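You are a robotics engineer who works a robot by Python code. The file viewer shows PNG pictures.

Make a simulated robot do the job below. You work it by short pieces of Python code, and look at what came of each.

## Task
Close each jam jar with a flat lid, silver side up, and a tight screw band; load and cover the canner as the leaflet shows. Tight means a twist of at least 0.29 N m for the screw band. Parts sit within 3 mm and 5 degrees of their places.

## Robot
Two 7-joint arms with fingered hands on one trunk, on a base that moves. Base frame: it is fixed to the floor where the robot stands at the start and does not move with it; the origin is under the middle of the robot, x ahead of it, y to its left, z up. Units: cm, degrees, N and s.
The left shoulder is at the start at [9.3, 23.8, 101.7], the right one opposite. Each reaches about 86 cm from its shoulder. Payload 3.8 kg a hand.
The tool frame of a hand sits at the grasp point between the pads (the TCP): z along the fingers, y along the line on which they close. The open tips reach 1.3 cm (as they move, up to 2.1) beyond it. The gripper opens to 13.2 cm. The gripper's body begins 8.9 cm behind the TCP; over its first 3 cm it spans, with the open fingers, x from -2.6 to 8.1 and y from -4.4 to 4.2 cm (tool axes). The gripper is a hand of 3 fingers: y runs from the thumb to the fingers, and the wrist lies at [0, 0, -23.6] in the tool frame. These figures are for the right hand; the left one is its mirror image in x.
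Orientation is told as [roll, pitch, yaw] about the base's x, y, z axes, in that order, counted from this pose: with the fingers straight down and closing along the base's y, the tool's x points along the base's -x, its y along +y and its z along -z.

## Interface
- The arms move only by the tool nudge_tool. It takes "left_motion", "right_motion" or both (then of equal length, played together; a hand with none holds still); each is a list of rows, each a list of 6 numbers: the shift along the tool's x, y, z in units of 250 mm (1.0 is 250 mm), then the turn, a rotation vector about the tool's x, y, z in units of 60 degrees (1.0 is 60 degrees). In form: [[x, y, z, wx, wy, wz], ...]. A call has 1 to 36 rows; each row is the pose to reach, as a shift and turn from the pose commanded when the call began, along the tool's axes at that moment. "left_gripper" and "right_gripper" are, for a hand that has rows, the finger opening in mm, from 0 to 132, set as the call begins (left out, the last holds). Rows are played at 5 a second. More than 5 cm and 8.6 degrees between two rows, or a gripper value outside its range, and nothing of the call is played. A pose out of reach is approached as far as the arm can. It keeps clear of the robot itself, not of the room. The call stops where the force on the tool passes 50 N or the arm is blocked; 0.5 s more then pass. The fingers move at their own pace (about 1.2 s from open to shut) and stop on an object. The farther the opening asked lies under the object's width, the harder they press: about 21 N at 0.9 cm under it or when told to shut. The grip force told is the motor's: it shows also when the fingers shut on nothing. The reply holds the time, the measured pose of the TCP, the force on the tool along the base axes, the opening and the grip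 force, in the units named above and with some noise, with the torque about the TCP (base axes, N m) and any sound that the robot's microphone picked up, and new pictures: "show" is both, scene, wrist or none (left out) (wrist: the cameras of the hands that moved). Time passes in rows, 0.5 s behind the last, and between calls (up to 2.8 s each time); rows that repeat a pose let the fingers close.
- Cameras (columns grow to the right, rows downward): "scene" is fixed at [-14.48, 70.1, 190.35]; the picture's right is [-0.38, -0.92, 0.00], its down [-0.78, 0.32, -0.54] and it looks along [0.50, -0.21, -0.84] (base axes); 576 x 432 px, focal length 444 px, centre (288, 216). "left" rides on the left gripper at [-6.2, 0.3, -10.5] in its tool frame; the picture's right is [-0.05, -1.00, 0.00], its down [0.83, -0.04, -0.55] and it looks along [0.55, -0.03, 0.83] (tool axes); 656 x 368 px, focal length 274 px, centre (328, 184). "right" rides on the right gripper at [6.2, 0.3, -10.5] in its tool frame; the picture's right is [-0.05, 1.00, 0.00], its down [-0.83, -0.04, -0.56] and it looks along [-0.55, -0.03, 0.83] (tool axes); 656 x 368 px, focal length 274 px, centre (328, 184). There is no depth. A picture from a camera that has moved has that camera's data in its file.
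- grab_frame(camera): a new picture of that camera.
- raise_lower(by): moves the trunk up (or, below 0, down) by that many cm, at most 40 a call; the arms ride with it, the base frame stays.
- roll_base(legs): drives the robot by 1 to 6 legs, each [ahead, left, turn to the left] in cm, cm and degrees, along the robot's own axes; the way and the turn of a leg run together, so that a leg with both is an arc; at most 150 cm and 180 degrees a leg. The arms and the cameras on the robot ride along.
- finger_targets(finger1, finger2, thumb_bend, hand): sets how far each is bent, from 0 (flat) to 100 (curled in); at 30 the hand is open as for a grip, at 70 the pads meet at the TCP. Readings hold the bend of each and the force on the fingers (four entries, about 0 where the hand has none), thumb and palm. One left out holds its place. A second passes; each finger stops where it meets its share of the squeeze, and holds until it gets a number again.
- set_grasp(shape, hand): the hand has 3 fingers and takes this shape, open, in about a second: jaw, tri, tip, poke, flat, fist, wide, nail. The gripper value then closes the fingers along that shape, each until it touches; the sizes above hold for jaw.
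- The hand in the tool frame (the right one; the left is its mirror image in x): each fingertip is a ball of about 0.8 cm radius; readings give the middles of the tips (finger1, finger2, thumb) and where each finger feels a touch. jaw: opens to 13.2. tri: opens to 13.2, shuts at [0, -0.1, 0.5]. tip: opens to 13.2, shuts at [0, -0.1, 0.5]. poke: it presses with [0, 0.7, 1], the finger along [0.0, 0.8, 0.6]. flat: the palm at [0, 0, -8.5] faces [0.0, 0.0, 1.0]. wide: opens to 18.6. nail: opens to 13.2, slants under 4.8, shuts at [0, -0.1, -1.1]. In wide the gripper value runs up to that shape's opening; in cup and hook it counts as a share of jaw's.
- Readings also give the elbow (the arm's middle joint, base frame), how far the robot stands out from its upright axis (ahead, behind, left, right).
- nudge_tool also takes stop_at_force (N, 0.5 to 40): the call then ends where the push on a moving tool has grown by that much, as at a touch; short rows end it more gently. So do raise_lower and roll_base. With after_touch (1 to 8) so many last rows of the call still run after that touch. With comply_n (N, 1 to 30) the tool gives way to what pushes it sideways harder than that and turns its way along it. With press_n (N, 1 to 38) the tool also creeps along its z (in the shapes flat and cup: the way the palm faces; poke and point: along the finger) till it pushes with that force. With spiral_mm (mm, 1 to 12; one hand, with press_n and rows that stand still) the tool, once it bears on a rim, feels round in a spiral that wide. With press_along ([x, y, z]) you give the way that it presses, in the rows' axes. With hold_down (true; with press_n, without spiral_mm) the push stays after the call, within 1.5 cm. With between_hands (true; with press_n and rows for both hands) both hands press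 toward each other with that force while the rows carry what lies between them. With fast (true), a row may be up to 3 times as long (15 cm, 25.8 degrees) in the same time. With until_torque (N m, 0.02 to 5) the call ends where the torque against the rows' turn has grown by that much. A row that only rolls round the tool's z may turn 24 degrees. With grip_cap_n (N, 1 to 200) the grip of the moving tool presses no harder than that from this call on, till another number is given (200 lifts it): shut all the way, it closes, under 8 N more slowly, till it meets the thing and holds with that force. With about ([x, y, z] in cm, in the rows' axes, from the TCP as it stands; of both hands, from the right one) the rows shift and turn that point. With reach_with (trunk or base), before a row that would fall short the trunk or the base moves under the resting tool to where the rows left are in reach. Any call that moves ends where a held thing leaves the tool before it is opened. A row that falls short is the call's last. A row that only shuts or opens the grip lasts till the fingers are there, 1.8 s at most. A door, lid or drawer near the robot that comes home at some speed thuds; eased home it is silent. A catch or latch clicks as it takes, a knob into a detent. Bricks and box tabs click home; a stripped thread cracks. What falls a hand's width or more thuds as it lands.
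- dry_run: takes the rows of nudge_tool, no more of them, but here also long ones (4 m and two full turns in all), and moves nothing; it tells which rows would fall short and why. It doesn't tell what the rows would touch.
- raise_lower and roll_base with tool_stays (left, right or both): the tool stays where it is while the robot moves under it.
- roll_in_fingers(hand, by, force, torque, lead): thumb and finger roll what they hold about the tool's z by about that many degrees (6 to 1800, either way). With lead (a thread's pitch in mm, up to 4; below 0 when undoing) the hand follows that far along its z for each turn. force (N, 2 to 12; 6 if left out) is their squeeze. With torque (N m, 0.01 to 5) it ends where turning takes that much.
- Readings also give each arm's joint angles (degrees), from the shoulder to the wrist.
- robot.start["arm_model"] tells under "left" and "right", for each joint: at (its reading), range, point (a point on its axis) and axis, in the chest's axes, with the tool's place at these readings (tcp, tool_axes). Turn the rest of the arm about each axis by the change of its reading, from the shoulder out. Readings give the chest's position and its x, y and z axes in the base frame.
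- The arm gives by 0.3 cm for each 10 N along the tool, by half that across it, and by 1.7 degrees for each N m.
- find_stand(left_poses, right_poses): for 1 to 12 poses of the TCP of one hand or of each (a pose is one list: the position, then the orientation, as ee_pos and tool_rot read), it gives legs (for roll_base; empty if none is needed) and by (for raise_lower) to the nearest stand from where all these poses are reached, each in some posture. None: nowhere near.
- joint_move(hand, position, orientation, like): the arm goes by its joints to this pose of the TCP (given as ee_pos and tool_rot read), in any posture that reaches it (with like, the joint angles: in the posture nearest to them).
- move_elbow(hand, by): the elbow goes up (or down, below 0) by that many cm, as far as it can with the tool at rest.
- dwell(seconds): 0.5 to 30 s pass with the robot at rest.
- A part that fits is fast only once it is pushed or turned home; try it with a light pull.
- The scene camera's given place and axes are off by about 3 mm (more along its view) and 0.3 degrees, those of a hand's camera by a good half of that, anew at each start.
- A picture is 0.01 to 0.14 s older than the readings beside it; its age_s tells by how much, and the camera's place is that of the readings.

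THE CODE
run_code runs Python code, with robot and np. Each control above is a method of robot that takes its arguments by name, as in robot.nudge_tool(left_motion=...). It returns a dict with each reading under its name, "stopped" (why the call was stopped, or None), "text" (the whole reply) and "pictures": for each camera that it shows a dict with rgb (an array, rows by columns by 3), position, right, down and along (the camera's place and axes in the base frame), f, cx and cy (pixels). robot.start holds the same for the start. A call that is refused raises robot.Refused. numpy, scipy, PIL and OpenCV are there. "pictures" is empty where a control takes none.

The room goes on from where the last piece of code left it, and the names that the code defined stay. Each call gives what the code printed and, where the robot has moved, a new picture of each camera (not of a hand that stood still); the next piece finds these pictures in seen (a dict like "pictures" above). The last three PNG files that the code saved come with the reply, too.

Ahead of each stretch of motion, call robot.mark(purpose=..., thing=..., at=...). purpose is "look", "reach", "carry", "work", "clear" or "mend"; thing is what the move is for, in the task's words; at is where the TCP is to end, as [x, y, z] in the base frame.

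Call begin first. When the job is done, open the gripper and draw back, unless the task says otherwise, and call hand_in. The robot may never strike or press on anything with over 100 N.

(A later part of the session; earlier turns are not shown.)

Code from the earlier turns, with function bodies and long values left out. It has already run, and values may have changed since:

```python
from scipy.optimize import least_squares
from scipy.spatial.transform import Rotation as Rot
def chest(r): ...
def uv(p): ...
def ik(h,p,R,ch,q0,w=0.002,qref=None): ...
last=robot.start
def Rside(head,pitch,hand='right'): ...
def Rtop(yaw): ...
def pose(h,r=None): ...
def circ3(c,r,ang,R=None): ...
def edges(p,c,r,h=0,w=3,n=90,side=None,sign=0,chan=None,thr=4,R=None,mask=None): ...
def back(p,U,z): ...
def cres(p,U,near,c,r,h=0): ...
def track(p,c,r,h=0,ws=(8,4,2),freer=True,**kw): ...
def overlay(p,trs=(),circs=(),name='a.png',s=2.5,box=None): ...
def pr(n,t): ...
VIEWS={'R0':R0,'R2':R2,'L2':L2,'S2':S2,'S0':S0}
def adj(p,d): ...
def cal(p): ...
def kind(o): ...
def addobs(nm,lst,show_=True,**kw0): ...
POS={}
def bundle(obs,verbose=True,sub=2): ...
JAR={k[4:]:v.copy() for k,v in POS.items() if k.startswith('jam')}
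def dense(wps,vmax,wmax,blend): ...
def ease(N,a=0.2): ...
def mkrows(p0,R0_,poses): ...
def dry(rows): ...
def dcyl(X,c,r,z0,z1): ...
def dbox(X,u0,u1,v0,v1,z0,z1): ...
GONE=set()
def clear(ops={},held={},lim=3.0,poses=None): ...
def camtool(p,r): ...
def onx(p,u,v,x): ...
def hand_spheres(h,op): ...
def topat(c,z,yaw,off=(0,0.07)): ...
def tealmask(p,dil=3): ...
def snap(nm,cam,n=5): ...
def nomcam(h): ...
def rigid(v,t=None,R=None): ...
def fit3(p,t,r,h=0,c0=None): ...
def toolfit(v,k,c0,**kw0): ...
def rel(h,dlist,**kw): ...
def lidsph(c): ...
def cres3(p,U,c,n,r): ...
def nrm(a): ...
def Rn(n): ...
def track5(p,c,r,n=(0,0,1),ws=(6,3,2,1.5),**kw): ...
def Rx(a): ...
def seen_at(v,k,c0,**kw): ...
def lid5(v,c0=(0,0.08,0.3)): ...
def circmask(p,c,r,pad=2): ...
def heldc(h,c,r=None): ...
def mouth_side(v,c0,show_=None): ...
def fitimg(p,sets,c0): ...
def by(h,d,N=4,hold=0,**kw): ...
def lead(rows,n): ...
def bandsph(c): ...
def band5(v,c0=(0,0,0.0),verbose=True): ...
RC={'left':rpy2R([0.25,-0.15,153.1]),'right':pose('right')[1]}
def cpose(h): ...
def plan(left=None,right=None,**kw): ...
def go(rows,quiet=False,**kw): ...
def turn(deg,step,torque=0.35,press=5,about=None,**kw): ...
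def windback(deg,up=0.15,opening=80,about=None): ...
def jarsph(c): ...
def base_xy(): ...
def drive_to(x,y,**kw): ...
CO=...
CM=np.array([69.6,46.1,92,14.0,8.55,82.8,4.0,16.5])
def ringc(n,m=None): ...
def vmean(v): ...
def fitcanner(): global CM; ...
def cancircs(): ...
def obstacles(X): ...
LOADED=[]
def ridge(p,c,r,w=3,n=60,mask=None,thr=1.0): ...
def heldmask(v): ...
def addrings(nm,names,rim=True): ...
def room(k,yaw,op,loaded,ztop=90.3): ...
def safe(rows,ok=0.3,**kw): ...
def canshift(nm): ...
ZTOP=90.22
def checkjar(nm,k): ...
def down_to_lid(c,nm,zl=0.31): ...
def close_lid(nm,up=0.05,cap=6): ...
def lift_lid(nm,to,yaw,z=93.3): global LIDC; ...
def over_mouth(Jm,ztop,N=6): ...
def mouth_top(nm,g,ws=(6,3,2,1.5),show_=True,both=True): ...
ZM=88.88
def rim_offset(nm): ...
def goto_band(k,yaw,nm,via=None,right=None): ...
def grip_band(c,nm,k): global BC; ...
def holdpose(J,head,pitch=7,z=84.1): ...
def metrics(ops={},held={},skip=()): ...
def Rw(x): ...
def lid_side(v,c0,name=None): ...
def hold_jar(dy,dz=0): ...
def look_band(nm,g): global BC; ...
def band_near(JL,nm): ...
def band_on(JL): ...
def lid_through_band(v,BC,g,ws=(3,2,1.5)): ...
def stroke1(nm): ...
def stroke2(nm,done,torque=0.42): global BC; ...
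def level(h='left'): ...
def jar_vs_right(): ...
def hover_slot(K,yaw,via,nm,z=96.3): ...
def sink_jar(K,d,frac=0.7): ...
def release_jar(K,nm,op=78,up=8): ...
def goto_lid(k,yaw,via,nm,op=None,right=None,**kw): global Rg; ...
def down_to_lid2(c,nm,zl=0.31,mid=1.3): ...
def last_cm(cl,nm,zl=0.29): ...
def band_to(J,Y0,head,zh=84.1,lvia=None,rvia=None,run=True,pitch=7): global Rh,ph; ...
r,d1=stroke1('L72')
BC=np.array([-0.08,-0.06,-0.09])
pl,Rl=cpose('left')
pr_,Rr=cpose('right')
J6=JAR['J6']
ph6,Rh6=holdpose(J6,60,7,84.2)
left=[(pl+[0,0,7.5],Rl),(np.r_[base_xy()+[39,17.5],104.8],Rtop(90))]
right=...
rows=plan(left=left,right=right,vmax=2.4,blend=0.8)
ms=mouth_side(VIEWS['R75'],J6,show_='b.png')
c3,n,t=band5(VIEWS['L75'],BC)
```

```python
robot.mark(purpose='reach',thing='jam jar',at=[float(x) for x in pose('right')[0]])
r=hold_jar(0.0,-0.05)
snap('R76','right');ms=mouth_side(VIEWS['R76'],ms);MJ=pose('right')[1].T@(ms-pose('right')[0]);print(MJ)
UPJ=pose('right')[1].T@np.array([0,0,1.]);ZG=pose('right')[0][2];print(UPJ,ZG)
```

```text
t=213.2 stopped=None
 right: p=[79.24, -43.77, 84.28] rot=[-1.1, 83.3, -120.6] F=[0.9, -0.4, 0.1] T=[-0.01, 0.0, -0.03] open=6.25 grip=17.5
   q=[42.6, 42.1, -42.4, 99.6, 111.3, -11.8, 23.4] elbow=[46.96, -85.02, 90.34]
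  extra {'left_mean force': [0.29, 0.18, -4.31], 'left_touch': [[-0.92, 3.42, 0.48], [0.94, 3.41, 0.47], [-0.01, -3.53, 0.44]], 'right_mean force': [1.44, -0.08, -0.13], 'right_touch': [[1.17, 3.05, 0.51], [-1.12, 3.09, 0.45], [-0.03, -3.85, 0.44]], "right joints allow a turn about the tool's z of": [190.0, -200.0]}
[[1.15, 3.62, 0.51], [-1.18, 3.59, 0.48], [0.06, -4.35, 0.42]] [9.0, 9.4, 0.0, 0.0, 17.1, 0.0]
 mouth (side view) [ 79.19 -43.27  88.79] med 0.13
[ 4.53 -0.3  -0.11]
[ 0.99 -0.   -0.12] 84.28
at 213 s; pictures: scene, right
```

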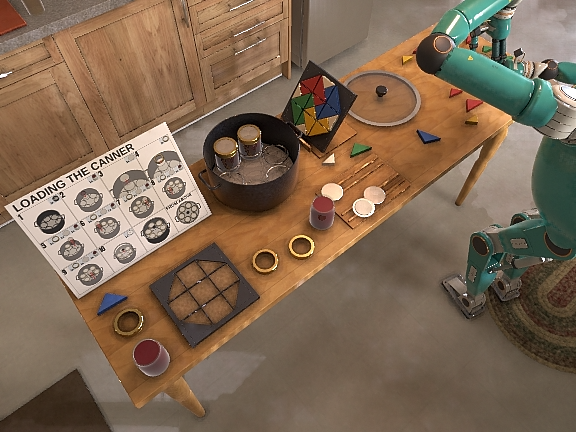

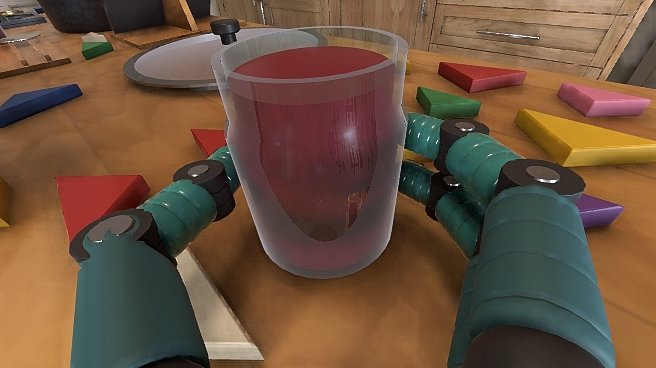

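```python
cp,cR=chest(last);b0=base_xy()
def chest_at(b): return (cp+np.r_[np.array(b)-b0,0],cR)
qL=np.array([96,55,-70,100,-90,88,90.])
def tryL(b,p,R,q=qL):
    ch=chest_at(b);q_,e=ik('left',np.array(p,float),R,ch,q);sh=ch[0]+cR@np.array([2.5,23.5,1.9])
    w=p-23.6*R[:,2];return np.round(q_),round(e,2),round(np.linalg.norm(w-sh),1),round(np.linalg.norm((w-sh)[:2]),1)
for b in([12,7],[14,5],[13,3]):
    print(b)
    for nm,p,y in(('L hi',np.r_[ringc('L')[:2],102],120),('L lo',np.r_[ringc('L')[:2],90.2],120),('R hi',np.r_[ringc('R')[:2],102],96),('BL',POS['lid_BL'],106),('jar',np.array([51.9,-3.9,89.3]),150),('B2',POS['hole_B2'],100),('B3',POS['hole_B3'],100),('FL',POS['lid_FL'],100)):
        print('  ',nm,np.round(p,1),*tryL(b,p,Rtop(y)))
```

```text
[12, 7]
   L hi [ 66.2  54.6 102. ] [ 98.  83. -65.  69. -83. 100.  39.] 0.0 55.9 54.8
   L lo [66.2 54.6 90.2] [ 85.  82. -68.  73. -83.  85.  41.] 0.0 54.8 54.8
   R hi [ 71.   38.1 102. ] [104.  66. -66.  70. -85. 101.  35.] 0.0 55.7 54.5
   BL [52.5 27.3 81.9] [  84.   70.  -74.  122. -100.   79.   88.] 0.0 36.6 35.5
   jar [51.9 -3.9 89.3] [106.  20. -73.  91. -93.  91. 153.] 0.0 48.8 48.8
   B2 [39.  54.2 81.4] [ 78. 120. -96. 128. -91.  49.  35.] 0.0 33.8 32.5
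   B3 [39.3 43.2 81.4] [  76.  110.  -88.  142. -104.   57.   65.] 0.0 27.4 25.7
   FL [43.8 21.2 81.8] [  83.   62.  -76.  137. -106.   84.  105.] 0.0 29.6 28.2
[14, 5]
   L hi [ 66.2  54.6 102. ] [ 96.  87. -65.  71. -82.  99.  38.] 0.0 55.1 54.0
   L lo [66.2 54.6 90.2] [ 84.  86. -68.  76. -82.  83.  39.] 0.0 54.0 54.0
   R hi [ 71.   38.1 102. ] [102.  71. -65.  76. -84. 101.  36.] 0.0 54.0 52.9
   BL [52.5 27.3 81.9] [  82.   75.  -74.  127. -100.   77.   88.] 0.0 34.6 33.4
   jar [51.9 -3.9 89.3] [105.  23. -73.  99. -93.  91. 158.] 0.0 46.0 46.0
   B2 [39.  54.2 81.4] [  78.  124. -100.  128.  -90.   47.   29.] 0.0 34.0 32.7
   B3 [39.3 43.2 81.4] [  75.  115.  -91.  143. -105.   53.   60.] 0.0 26.8 25.1
   FL [43.8 21.2 81.8] [  81.   66.  -76.  142. -108.   83.  105.] 0.0 27.2 25.7
[13, 3]
   L hi [ 66.2  54.6 102. ] [ 97.  85. -66.  64. -83. 100.  33.] 0.0 56.9 55.8
   L lo [66.2 54.6 90.2] [ 84.  84. -68.  69. -82.  84.  35.] 0.0 55.8 55.8
   R hi [ 71.   38.1 102. ] [102.  70. -65.  71. -85. 101.  31.] 0.0 55.4 54.3
   BL [52.5 27.3 81.9] [ 81.  78. -74. 125. -99.  76.  83.] 0.0 35.6 34.4
   jar [51.9 -3.9 89.3] [104.  26. -73. 101. -93.  91. 156.] 0.0 45.4 45.3
   B2 [39.  54.2 81.4] [  79.  123. -101.  123.  -87.   47.   24.] 0.0 36.1 34.9
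   B3 [39.3 43.2 81.4] [  76.  116.  -92.  139. -101.   52.   54.] 0.0 28.7 27.1
   FL [43.8 21.2 81.8] [  81.   71.  -75.  141. -107.   81.  100.] 0.0 27.7 26.2
at 213 s; pictures: none, as the robot has not moved
```

```python
STAND=np.array([12,6.]);SPOT=np.array([51.9,-3.9])
pr_,Rr=cpose('right')
Rset=Rot.from_euler('z',20,degrees=True).as_matrix()@Rr
tj=np.r_[base_xy()+(SPOT-STAND),ZM+4.5];pc=tj-Rset@MJ
JS=np.array([np.r_[MJ-UPJ*z+2.7*(np.cos(a)*np.array([0,1,0])+np.sin(a)*np.cross(UPJ,[0,1,0])),0.9] for a in np.arange(12)*np.pi/6 for z in(0.9,3,5,8.0)])
GONE.add('J6')
rows=plan(right=[(pr_+[0,0,4.0],Rr),(pc,Rset)],vmax=2.0,blend=1.2)
print(safe(rows,held={'right':JS}),len(rows['right_motion']),pc)
robot.mark(purpose='carry',thing='jam jar',at=[float(SPOT[0]),float(SPOT[1]),84.3])
r=go(rows);print(r['right_finger forces'])
snap('R77','right');ms=mouth_side(VIEWS['R77'],heldc('right',MJ),show_='b.png');print(pose('right')[1].T@(ms-pose('right')[0]),pose('right')[1]@UPJ)
```

```text
clear right {'table': (0.6, 1)}
 hands apart 19.8 4
True 13 [ 66.08 -53.98  88.87]
t=216.2 stopped=None
 right: p=[66.09, -53.97, 88.85] rot=[0.4, 83.0, -99.0] F=[0.5, 0.3, -4.4] T=[-0.02, -0.02, -0.03] open=6.25 grip=17.2
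   q=[22.8, 56.5, -20.7, 114.1, 131.3, -43.2, 7.8] elbow=[37.05, -93.52, 93.32]
  extra {'left_touch': [[-0.95, 3.38, 0.47], [1.03, 3.45, 0.47], [0.02, -3.6, 0.36]], 'right_touch': [[1.23, 3.06, 0.48], [-1.17, 3.14, 0.57], [0.0, -3.77, 0.38]], "right joints allow a turn about the tool's z of": [190.0, -200.0]}
[8.7, 8.8, 0.0, 0.0, 17.5, 0.0]
 mouth (side view) [ 65.84 -53.61  93.31] med 0.43
[ 4.47 -0.3  -0.23] [-0.    0.01  1.  ]
at 216 s; pictures: scene, right, b.png
```

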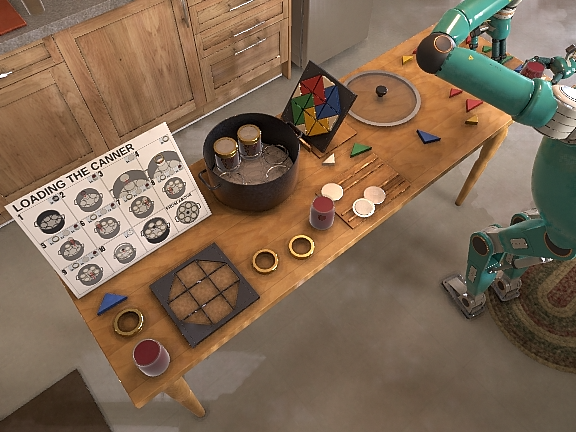

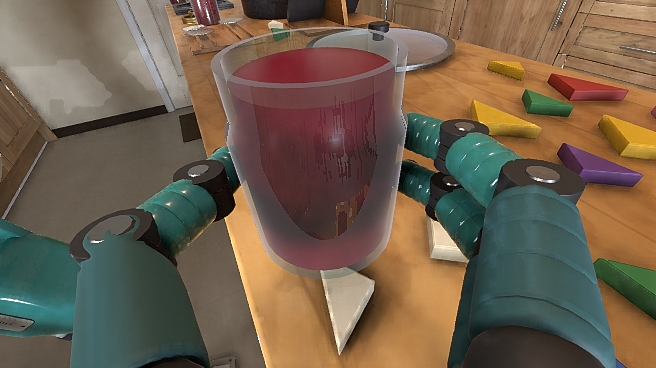

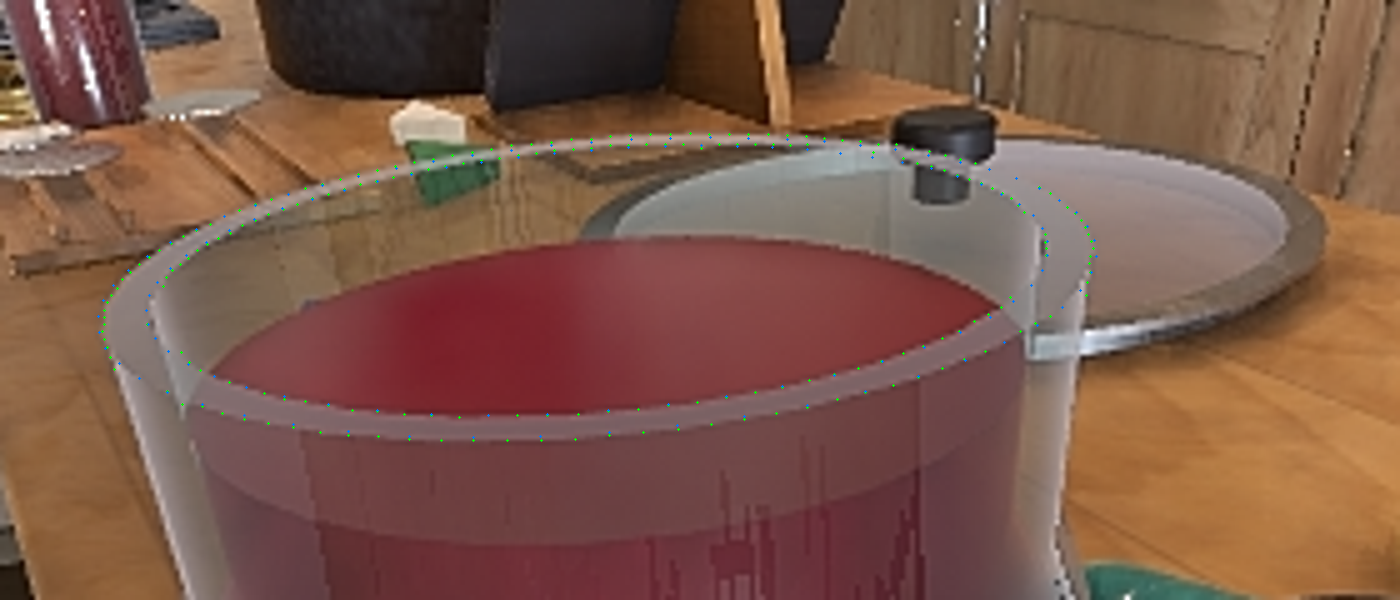

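```python
robot.mark(purpose='carry',thing='closed jam jar',at=[66.2,54.6,90.2])
r=drive_to(12,6.5);print(r['left_finger forces'],r['right_finger forces'],heldc('right',MJ))
```

```text
t=221.2 stopped=None
 left: p=[50.67, 24.21, 104.61] rot=[-0.3, 0.1, 89.9] F=[0.1, 0.0, -5.3] T=[-0.01, -0.02, -0.02] open=6.36 grip=21.1
   q=[105.7, 72.9, -56.5, 121.3, -69.7, 101.3, 75.8] elbow=[40.97, 51.57, 121.23]
 right: p=[52.14, -3.78, 89.01] rot=[0.4, 83.0, -98.9] F=[-0.5, 0.5, -4.5] T=[0.0, -0.01, 0.0] open=6.25 grip=17.3
   q=[22.9, 56.5, -20.8, 114.1, 131.3, -43.1, 7.8] elbow=[23.41, -43.69, 93.52]
 base=[11.89, 6.05, 0.7] chest=[13.91, 5.97, 113.17] pitch=19.3
[11.2, 9.8, 0.0, 0.1, 20.7, 0.0] [8.7, 8.9, 0.0, 0.0, 17.5, 0.0] [51.91 -3.3  93.52]
at 221 s; pictures: scene, right, left
```

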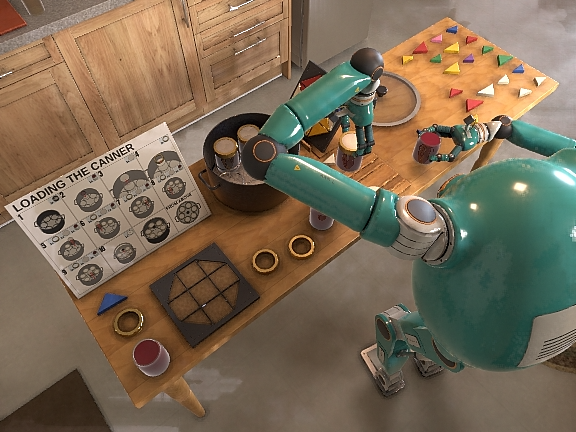

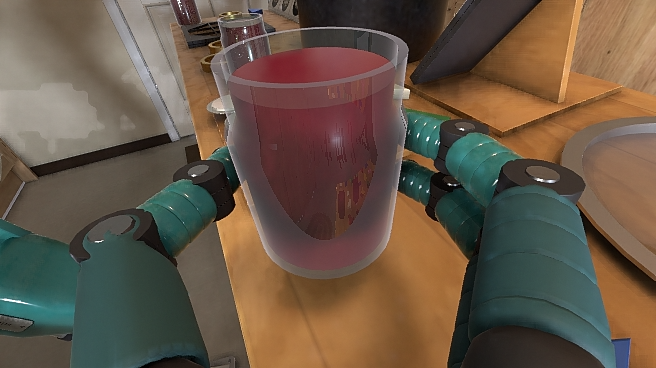

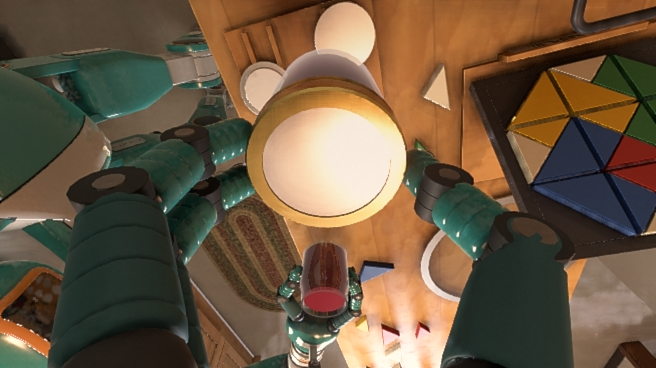

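```python
for y in(105,112,120,127,135): print(y,np.round(room('L',y,7.8,LOADED),2))
def hover_slot(K,yaw,via,nm,z=96.3,right=None,held_r=None,run=True):
    c=ringc(K)
    rows=plan(left=via+[topat(c,101.5,yaw,BC[:2]),topat(c,z,yaw,BC[:2])],right=right,vmax=2.6,blend=1.0)
    held={'left':jarsph(BC),'right':held_r}
    if not safe(rows,held=held): return
    m=metrics(held=held)
    if min(v for k,v in m.items() if k[1]!='wrist' and k[0]=='left')<0.85: print('too close');return
    if not run: return rows
    r=go(rows);snap(nm,'left',8);band5(VIEWS[nm],BC)
    overlay(rigid(VIEWS[nm]),[],cancircs()+[(np.r_[ringc(k)[:2],ZTOP],2.785) for k in LOADED],s=2.5)
    print('jar at ring level',heldc('left',BC+[0,0,7]),ringc(K));return r
BC=np.array([-0.07,-0.03,-0.02])
pr_,Rr=cpose('right')
rows=hover_slot('L',120,[(np.r_[ringc('L')[:2]+[-1.2,-3],104.8],Rtop(118))],'L78',right=[(np.r_[pr_[:2]+[0,-0.5],84.9],Rr)],held_r=JS,run=False)
for a,_ in plan.poses['left']: print(a)
```

```text
105 [1.17 0.5 ]
112 [1.72 0.97]
120 [1.47 1.58]
127 [1.01 2.14]
135 [0.53 2.8 ]
 clear left {'canner': (1.6, 19), 'in_BL': (1.5, 19)}
 clear right {'table': (0.5, 19)}
 hands apart 21.5 1
[ 51.07  24.98 104.62]
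[ 51.73  26.24 104.62]
[ 52.58  27.86 104.64]
[ 53.69  29.97 104.65]
[ 54.84  32.18 104.67]
[ 56.02  34.43 104.68]
[ 57.2   36.68 104.7 ]
[ 58.36  38.89 104.71]
[ 59.53  41.14 104.73]
[ 60.69  43.34 104.74]
[ 61.87  45.59 104.76]
[ 63.02  47.8  104.77]
[ 64.19  50.03 104.73]
[ 65.14  51.99 104.  ]
[ 65.83  53.58 102.36]
[ 66.15  54.35 100.35]
[66.21 54.49 98.54]
[66.21 54.49 97.16]
[66.21 54.49 96.3 ]
at 221 s; pictures: scene
```

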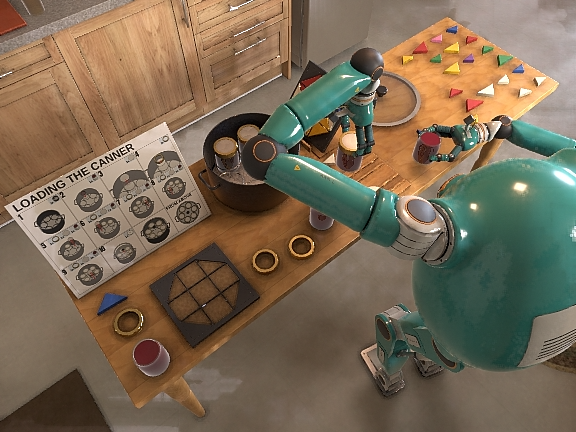

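```python
r=hover_slot('L',120,[(np.r_[ringc('L')[:2]+[-1.2,-3],104.8],Rtop(118))],'L78',right=[(np.r_[pr_[:2]+[0,-0.5],84.9],Rr)],held_r=JS)
```

```text
clear left {'canner': (1.6, 19), 'in_BL': (1.5, 19)}
 clear right {'table': (0.5, 19)}
 hands apart 21.5 1
t=225.6 stopped=None
 left: p=[66.6, 54.38, 96.42] rot=[0.0, -0.1, 118.9] F=[0.3, 0.6, -4.5] T=[0.02, 0.02, 0.04] open=6.35 grip=20.7
   q=[88.9, 80.4, -61.3, 67.9, -86.0, 94.9, 37.5] elbow=[36.67, 55.86, 117.25]
 right: p=[51.96, -4.27, 84.86] rot=[0.5, 83.0, -98.7] F=[0.7, -0.2, -4.6] T=[0.01, -0.01, 0.02] open=6.25 grip=17.2
   q=[21.1, 51.9, -21.8, 107.6, 130.8, -47.1, 1.4] elbow=[22.53, -41.78, 91.83]
  extra {'left_touch': [[-0.98, 3.4, 0.55], [0.96, 3.42, 0.49], [-0.03, -3.6, 0.38]], 'right_touch': [[1.21, 3.1, 0.55], [-1.17, 3.09, 0.53], [0.09, -3.81, 0.32]], "left joints allow a turn about the tool's z of": [210.0, -130.0], "right joints allow a turn about the tool's z of": [190.0, -190.0]}
 band in tool [-0.03 -0.04  0.01] tilt deg [ 1.83 -0.02] 89 0.19 | level fit [-0.01 -0.04  0.1 ] 0.49
jar at ring level [66.59 54.47 89.44] [66.2  54.57 83.92]
at 226 s; pictures: scene, right, left, a.png
```

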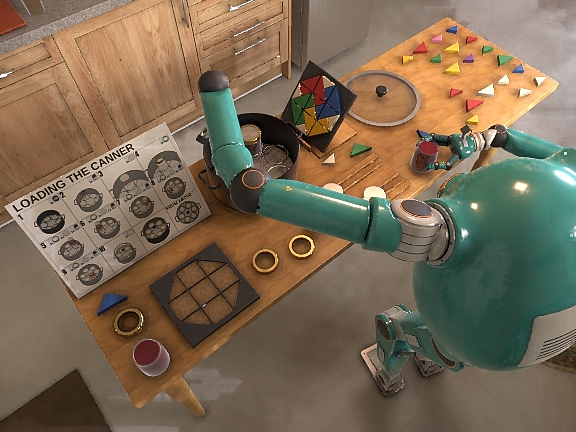

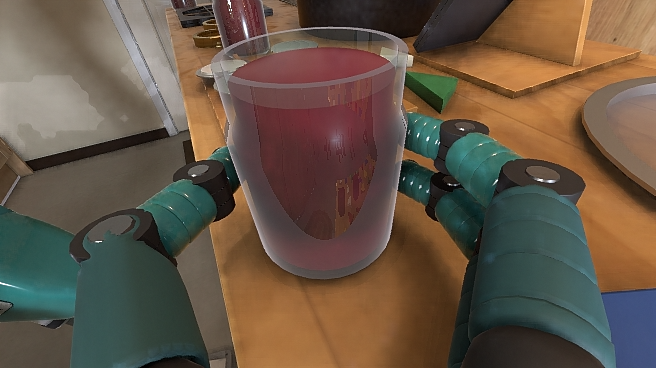

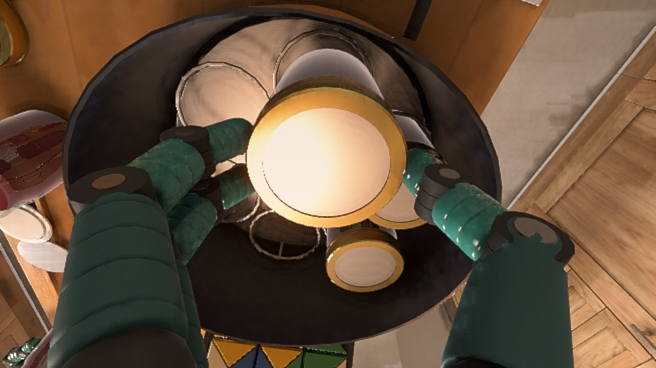

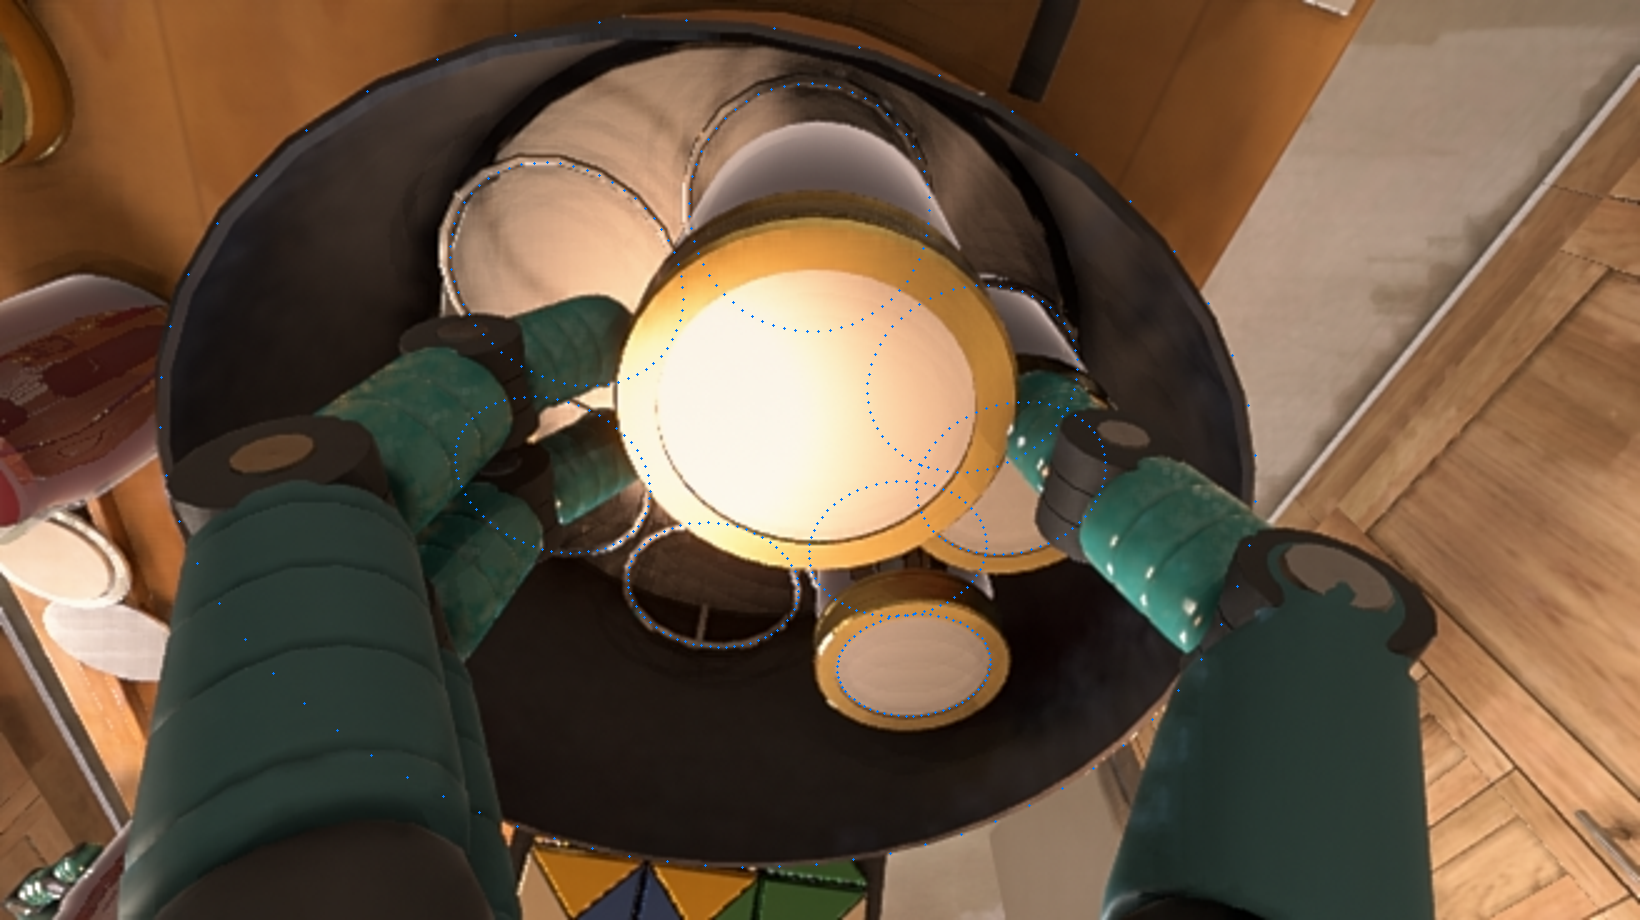

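```python
def foot(nm,show_=True):
    v=VIEWS[nm];p=rigid(v);c=heldc('left',BC+[0,0,8.6],v['rd']);t0,R=pose('left',v['rd'])
    m=circmask(p,heldc('left',BC+[0,0,1.4],v['rd']),3.7,3)|circmask(p,heldc('left',BC,v['rd']),3.7,3)
    t=track(p,c,3.55,ws=(5,3,2),freer=False,side='near',chan=(-.3,0,1),sign=-1,mask=m,n=200,thr=3)
    if t is None: print('no foot');return None,None
    print(' foot',t['c'],t['n'],round(t['rms'],2),'in tool',R.T@(t['c']-t0));return t['c'],t
def ringfit(nm,k,names):
    global CO
    CO=[c for c in CO if c[0]!=nm];trs=addrings(nm,names,rim=False);p=rigid(VIEWS[nm]);cs=[c for c in CO if c[0]==nm]
    f=lambda d:np.concatenate([cres(p,np.array(U),np.zeros(len(U),bool),ringc(w)+np.r_[d,0],CM[6]) for v,w,U in cs])
    s=least_squares(f,np.zeros(2),loss='soft_l1',f_scale=.5);print(' rings',[(c[1],len(c[2])) for c in cs],'shift',s.x,'rms',np.std(s.fun).round(2));return ringc(k)+np.r_[s.x,0],trs
for nm in('L52','L51'):
    BCs=BC;BC=np.array([-0.06,-0.02,0.03]);foot(nm);BC=BCs
fc,tf=foot('L78');rc,trs=ringfit('L78','L',['L','FL','R']);print(rc-fc)
overlay(rigid(VIEWS['L78']),trs+[tf],[(rc,CM[6]),(fc,3.55)],box=(160,0,440,140),s=5)
```

```text
foot [77.02 44.25 85.05] 60 0.18 in tool [-0.05 -0.09  8.63]
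 foot [77.12 43.88 87.71] 60 0.18 in tool [-0.04 -0.08  8.63]
 foot [66.55 54.58 87.84] 60 0.18 in tool [-0.19 -0.05  8.58]
 rings [('L', 15), ('FL', 13), ('R', 42)] shift [-0.08 -0.04] rms 0.69
[-0.43 -0.06 -3.92]
at 226 s; pictures: a.png
```

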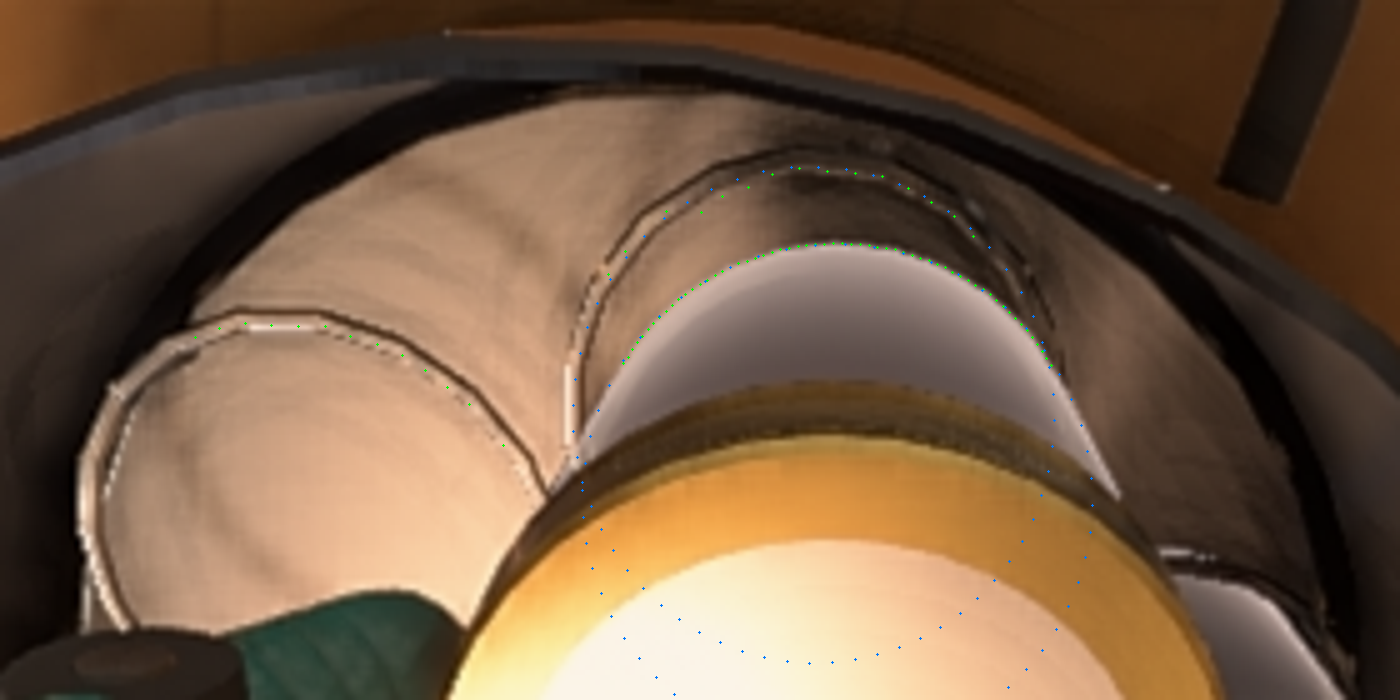

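```python
def near_ring(K,d,nm,names,frac=0.85,zto=93.65):
    p0,Rc=cpose('left');d=np.r_[d[:2],0]*frac;dz=p0[2]-zto
    ps=[(p0+d*min(1,(i+1)/2)+[0,0,-dz*z],Rc) for i,z in enumerate([0.2,0.5,0.8,1])]
    r=go({'left_motion':mkrows(p0,Rc,ps)},quiet=True);print(r['left_ee_pos'],r['left_tool_rot'],r['left_wrist_force'],r['stopped'])
    snap(nm,'left',8);band5(VIEWS[nm],BC);fc,tf=foot(nm);rc,trs=ringfit(nm,K,names);print('ring-foot',rc-fc)
    overlay(rigid(VIEWS[nm]),[tf],[(ringc(k)+rc-ringc(K),CM[6]) for k in names]+[(fc,3.55)],box=(160,0,470,150),s=5);return rc-fc
d=near_ring('L',np.array([-0.48,0.0]),'L79',['L','FL','R'])
```

```text
[66.15, 54.31, 93.45] [0.0, -0.1, 119.0] [0.3, -0.1, -5.6] None
 band in tool [-0.03 -0.04  0.01] tilt deg [1.91 0.03] 90 0.19 | level fit [-0.   -0.04  0.1 ] 0.52
 foot [66.08 54.52 84.87] 60 0.17 in tool [-0.2  -0.05  8.58]
 rings [('L', 9), ('FL', 24), ('R', 55)] shift [-0.17  0.08] rms 0.93
ring-foot [-0.06  0.12 -0.95]
at 227 s; pictures: scene, left, a.png
```

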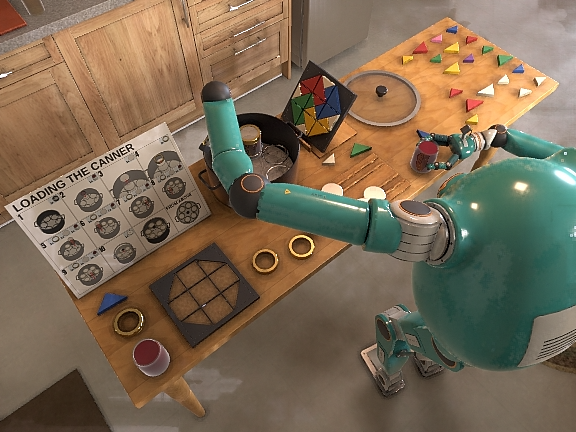

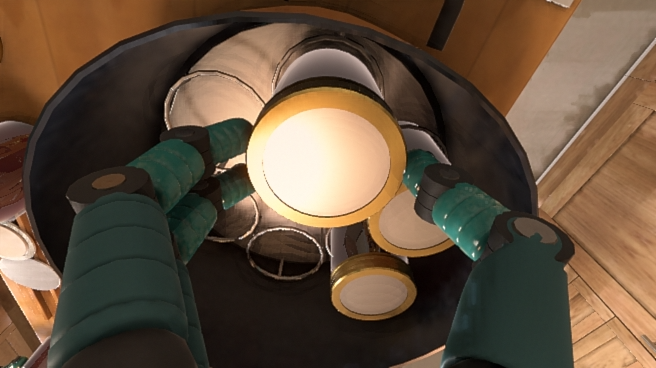

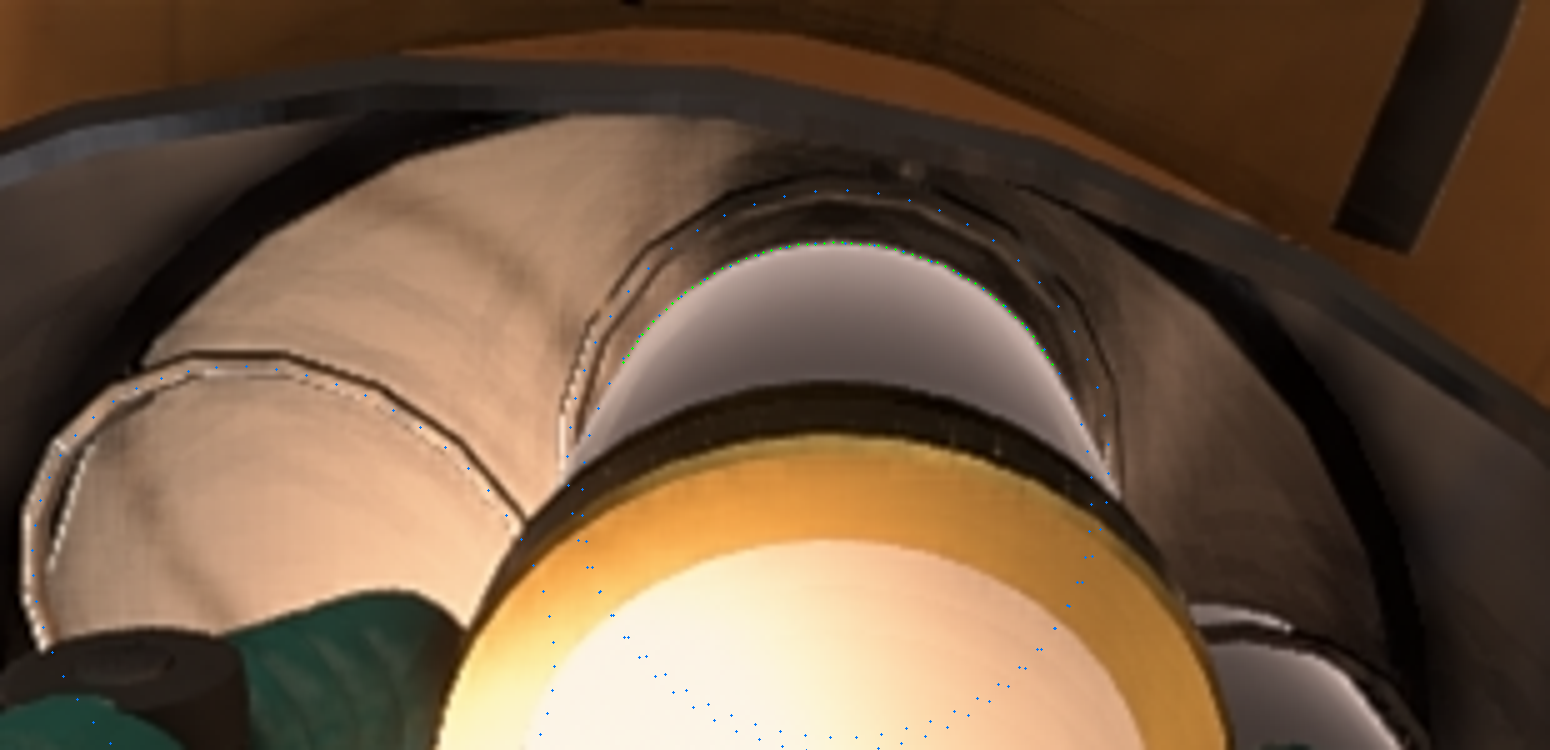

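```python
r=sink_jar('L',np.array([-0.06,0.14]))
```

```text
t=229.5 stopped=None
 left: p=[66.19, 54.43, 90.11] rot=[0.0, 0.0, 119.0] F=[-0.6, -0.4, -2.6] T=[-0.04, -0.04, -0.01] open=6.35 grip=21.3
   q=[82.0, 80.0, -62.1, 70.6, -86.3, 87.2, 38.6] elbow=[36.26, 56.46, 115.17]
  extra {'left_touch': [[-1.01, 3.37, 0.53], [1.05, 3.39, 0.54], [-0.05, -3.56, 0.34]], "left joints allow a turn about the tool's z of": [210.0, -130.0]}
jar [66.18 54.51 90.13] [66.18 54.51 81.13] [66.2  54.57 83.92]
at 229 s; pictures: scene, left
```

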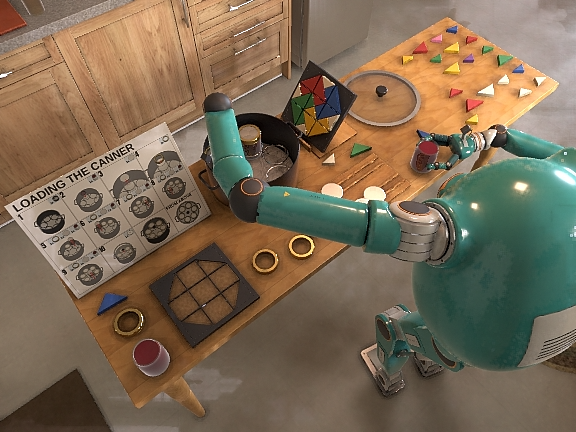

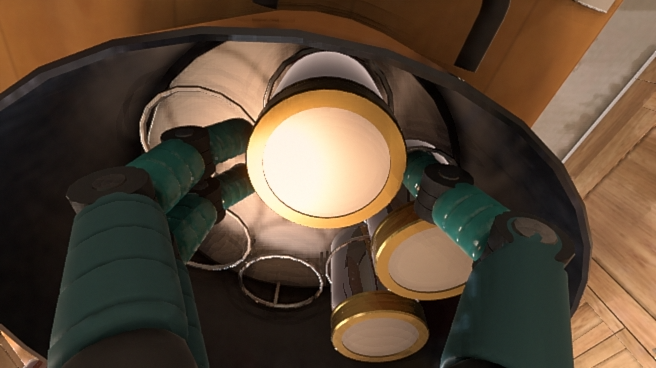

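```python
snap('L80','left');band5(VIEWS['L80'],BC)
r=release_jar('L','L81');rc,trs=ringfit('L81','L',['L','FL','R'])
```

```text
band in tool [-0.04 -0.04 -0.  ] tilt deg [0.54 0.02] 90 0.19 | level fit [-0.03 -0.04  0.03] 0.24
t=231.4 stopped=None
 left: p=[66.05, 54.39, 98.01] rot=[-0.1, 0.0, 119.0] F=[-0.6, 0.4, 0.1] T=[-0.03, -0.01, 0.01] open=7.67 grip=0.2
   q=[89.7, 81.5, -59.9, 68.9, -86.0, 97.1, 38.0] elbow=[36.36, 55.83, 117.83]
  extra {"left joints allow a turn about the tool's z of": [210.0, -130.0]}
 jar L [66.11 54.54 90.22] 90 0.27 | 5dof [66.13 54.5  90.03] [-0.06 -0.54] ring [66.2  54.57 83.92]
 rings [('L', 6), ('FL', 24), ('R', 35)] shift [-0.09  0.09] rms 0.68
at 231 s; pictures: scene, left, a.png
```

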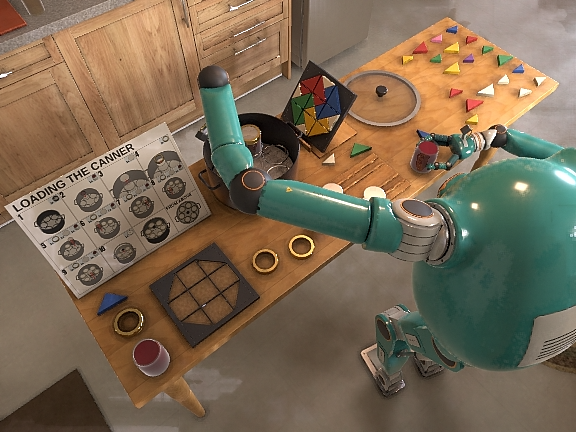

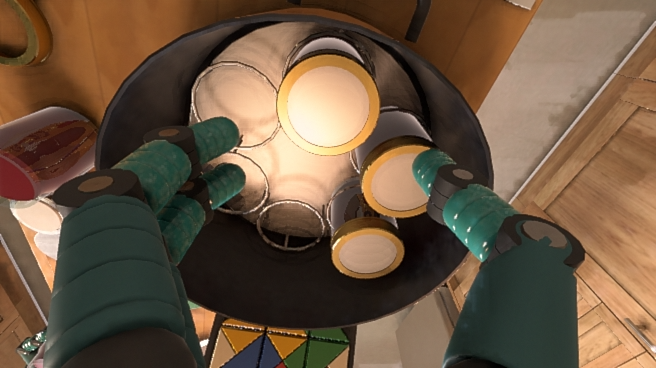

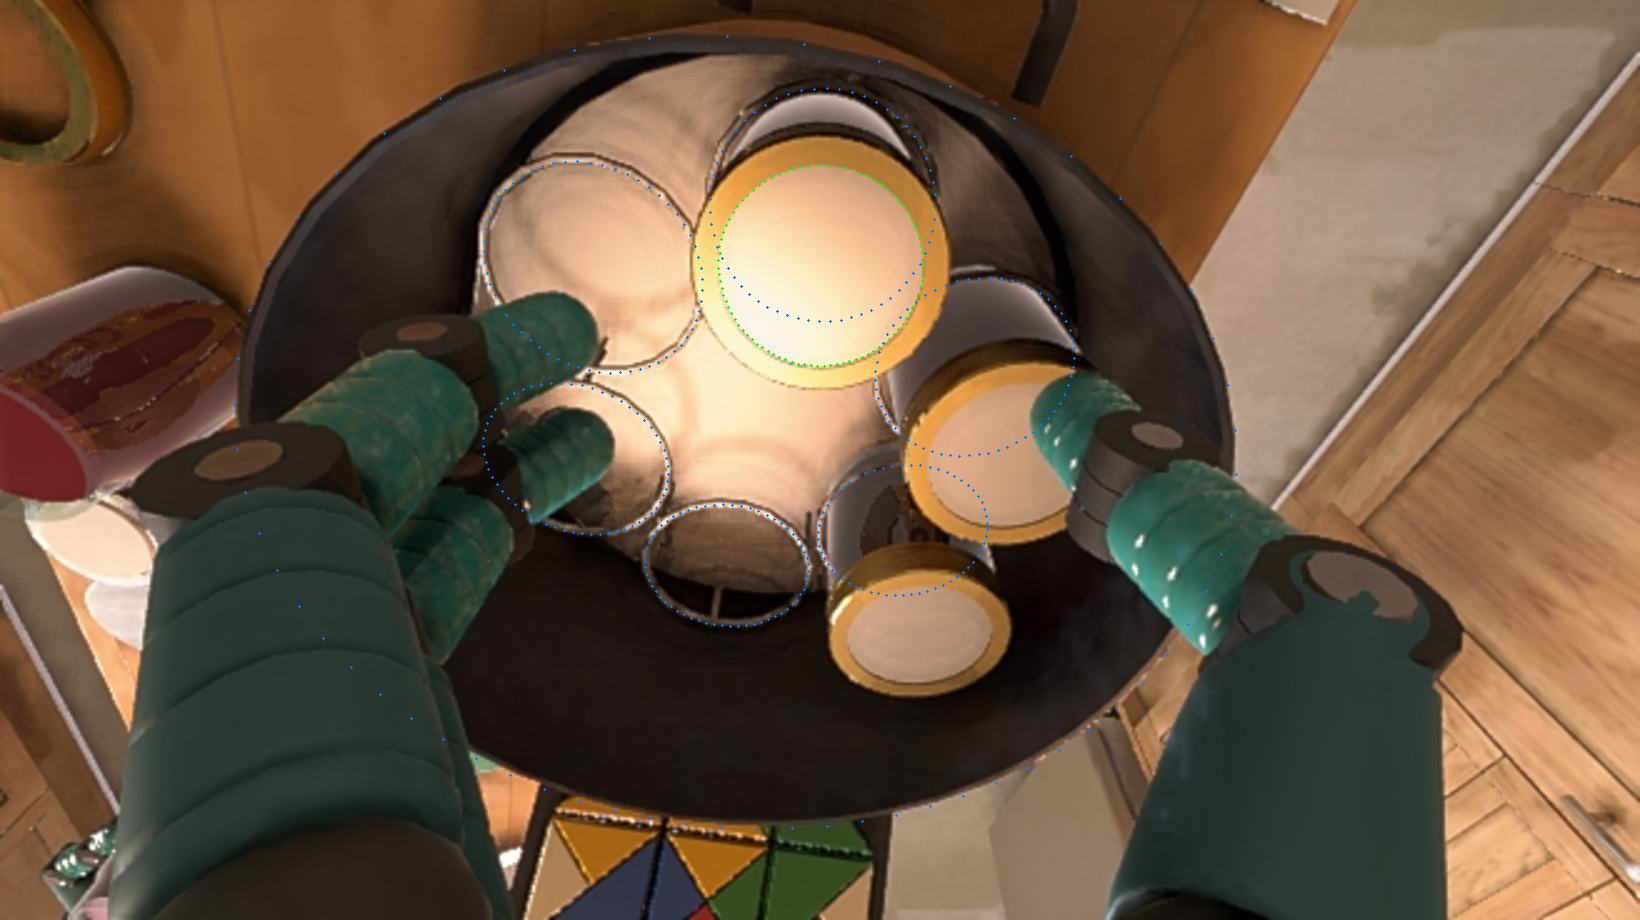

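```python
robot.mark(purpose='carry',thing='jam jar',at=[52.0,-4.3,84.3])
p0,Rc=cpose('right');ps=[(p0+[0,0,-z],Rc) for z in(0.2,0.38,0.52,0.64,0.76,0.88)]
r=go({'right_motion':mkrows(p0,Rc,ps)},stop_at_force=4.5)
snap('R82','right');ms=mouth_side(VIEWS['R82'],heldc('right',MJ),show_='b.png');print(pose('right')[1].T@(ms-pose('right')[0]),MJ)
for y in(90,100,106.5,115,125,136.5):
    plan(left=[(np.r_[POS['lid_BL'][:2],82.2],Rtop(y))],start={'left':(np.r_[POS['lid_BL'][:2],90],Rtop(y))});m=metrics(ops={'left':7.4})
    print(y,{k[1]:round(float(v),1) for k,v in m.items() if v<4})
```

```text
t=233.1 stopped=stopped in row 6 (right hand): the force on the tool changed by as much as was asked; the commanded pose now lies on the row's line, as far along as the tool got
 right: p=[51.86, -4.31, 84.21] rot=[-0.1, 83.0, -99.2] F=[-0.2, 0.2, -1.3] T=[-0.02, 0.04, -0.02] open=6.25 grip=16.7
   q=[21.1, 51.3, -21.9, 106.7, 130.7, -47.6, 0.9] elbow=[22.54, -41.83, 91.47]
  extra {'right_touch': [[1.18, 3.07, 0.49], [-1.16, 3.14, 0.54], [-0.02, -3.76, 0.4]], "right joints allow a turn about the tool's z of": [190.0, -190.0], 'stopped in row 6 (right hand)': "the force on the tool changed by as much as was asked; the commanded pose now lies on the row's line, as far along as the tool got"}
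 mouth (side view) [51.63 -3.86 88.67] med 0.15
[ 4.47 -0.3  -0.14] [ 4.53 -0.3  -0.11]
90 {'table': 0.9, 'rack': -0.6, 'J2': 0.8}
100 {'table': 0.9, 'rack': -0.6, 'J2': 1.8}
106.5 {'table': 0.9, 'rack': -0.6, 'J2': 2.2}
115 {'table': 0.9, 'rack': -0.6, 'J2': 2.0}
125 {'table': 0.9, 'rack': -0.6, 'J2': 2.0}
136.5 {'table': 0.9, 'rack': -0.6, 'J2': 2.0}
at 233 s; pictures: scene, right, b.png
```

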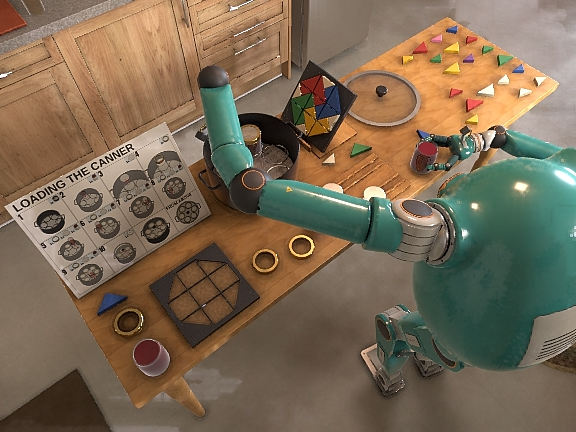

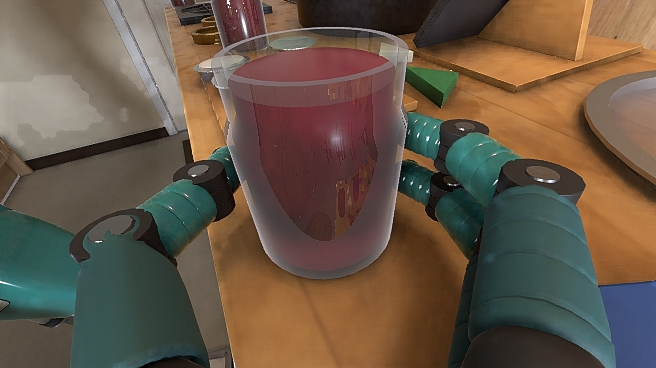

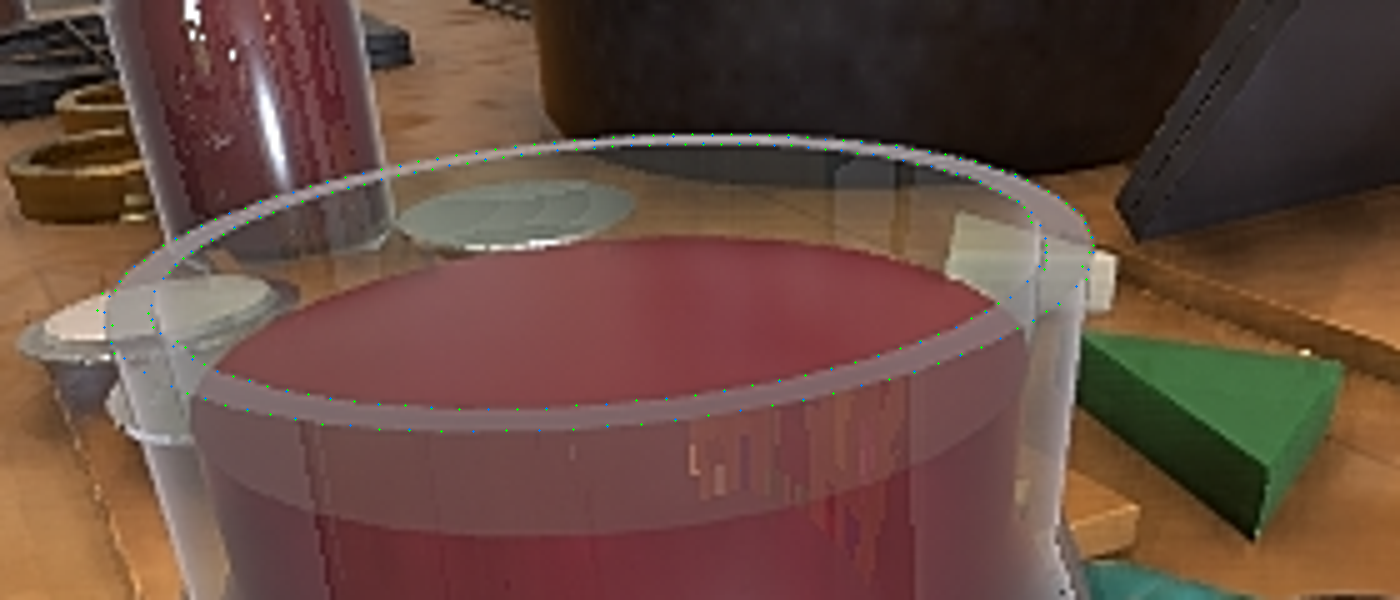

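```python
JAR['J6']=np.r_[ms[:2],ZM];GONE.discard('J6')
c,t=goto_lid('BL',110,[(np.array([62,47,98.5]),Rtop(117)),(np.array([55.5,34,98]),Rtop(112)),(np.array([52.8,27.6,93]),Rtop(110))][:2],'L83') if False else (None,None)
c=POS['lid_BL'];Rg=Rtop(110)@Rx(-0.7)
robot.mark(purpose='reach',thing='flat lid',at=[float(c[0]),float(c[1]),82.2])
hover=(np.r_[c[:2],85.6]-Rg@np.array([0,.05,0]),Rg)
rows=plan(left=[(np.array([56.5,35,98]),Rtop(113)),(hover[0]+[0.4,0.2,6],Rg),hover],vmax=3.4,blend=1.2)
ok=safe(rows);m=metrics();print({k[1]:round(float(v),1) for k,v in m.items() if v<4 or k[1]=='wrist'})
if ok and min(v for k_,v in m.items() if k_[1]!='wrist')>1.5:
    r=go(rows);snap('L83','left');c,t=seen_at(VIEWS['L83'],'lid',c)
    overlay(rigid(VIEWS['L83']),[t],[(POS['lid_'+k],3.255) for k in('FM','FL')],s=2)
```

```text
clear left {'rack': (2.9, 14), 'canner': (1.4, 9), 'J2': (2.8, 11)}
 hands apart 25.8 14
{'rack': 2.9, 'canner': 1.4, 'J2': 2.8, 'wrist': 36.6}
at 233 s; pictures: scene
```

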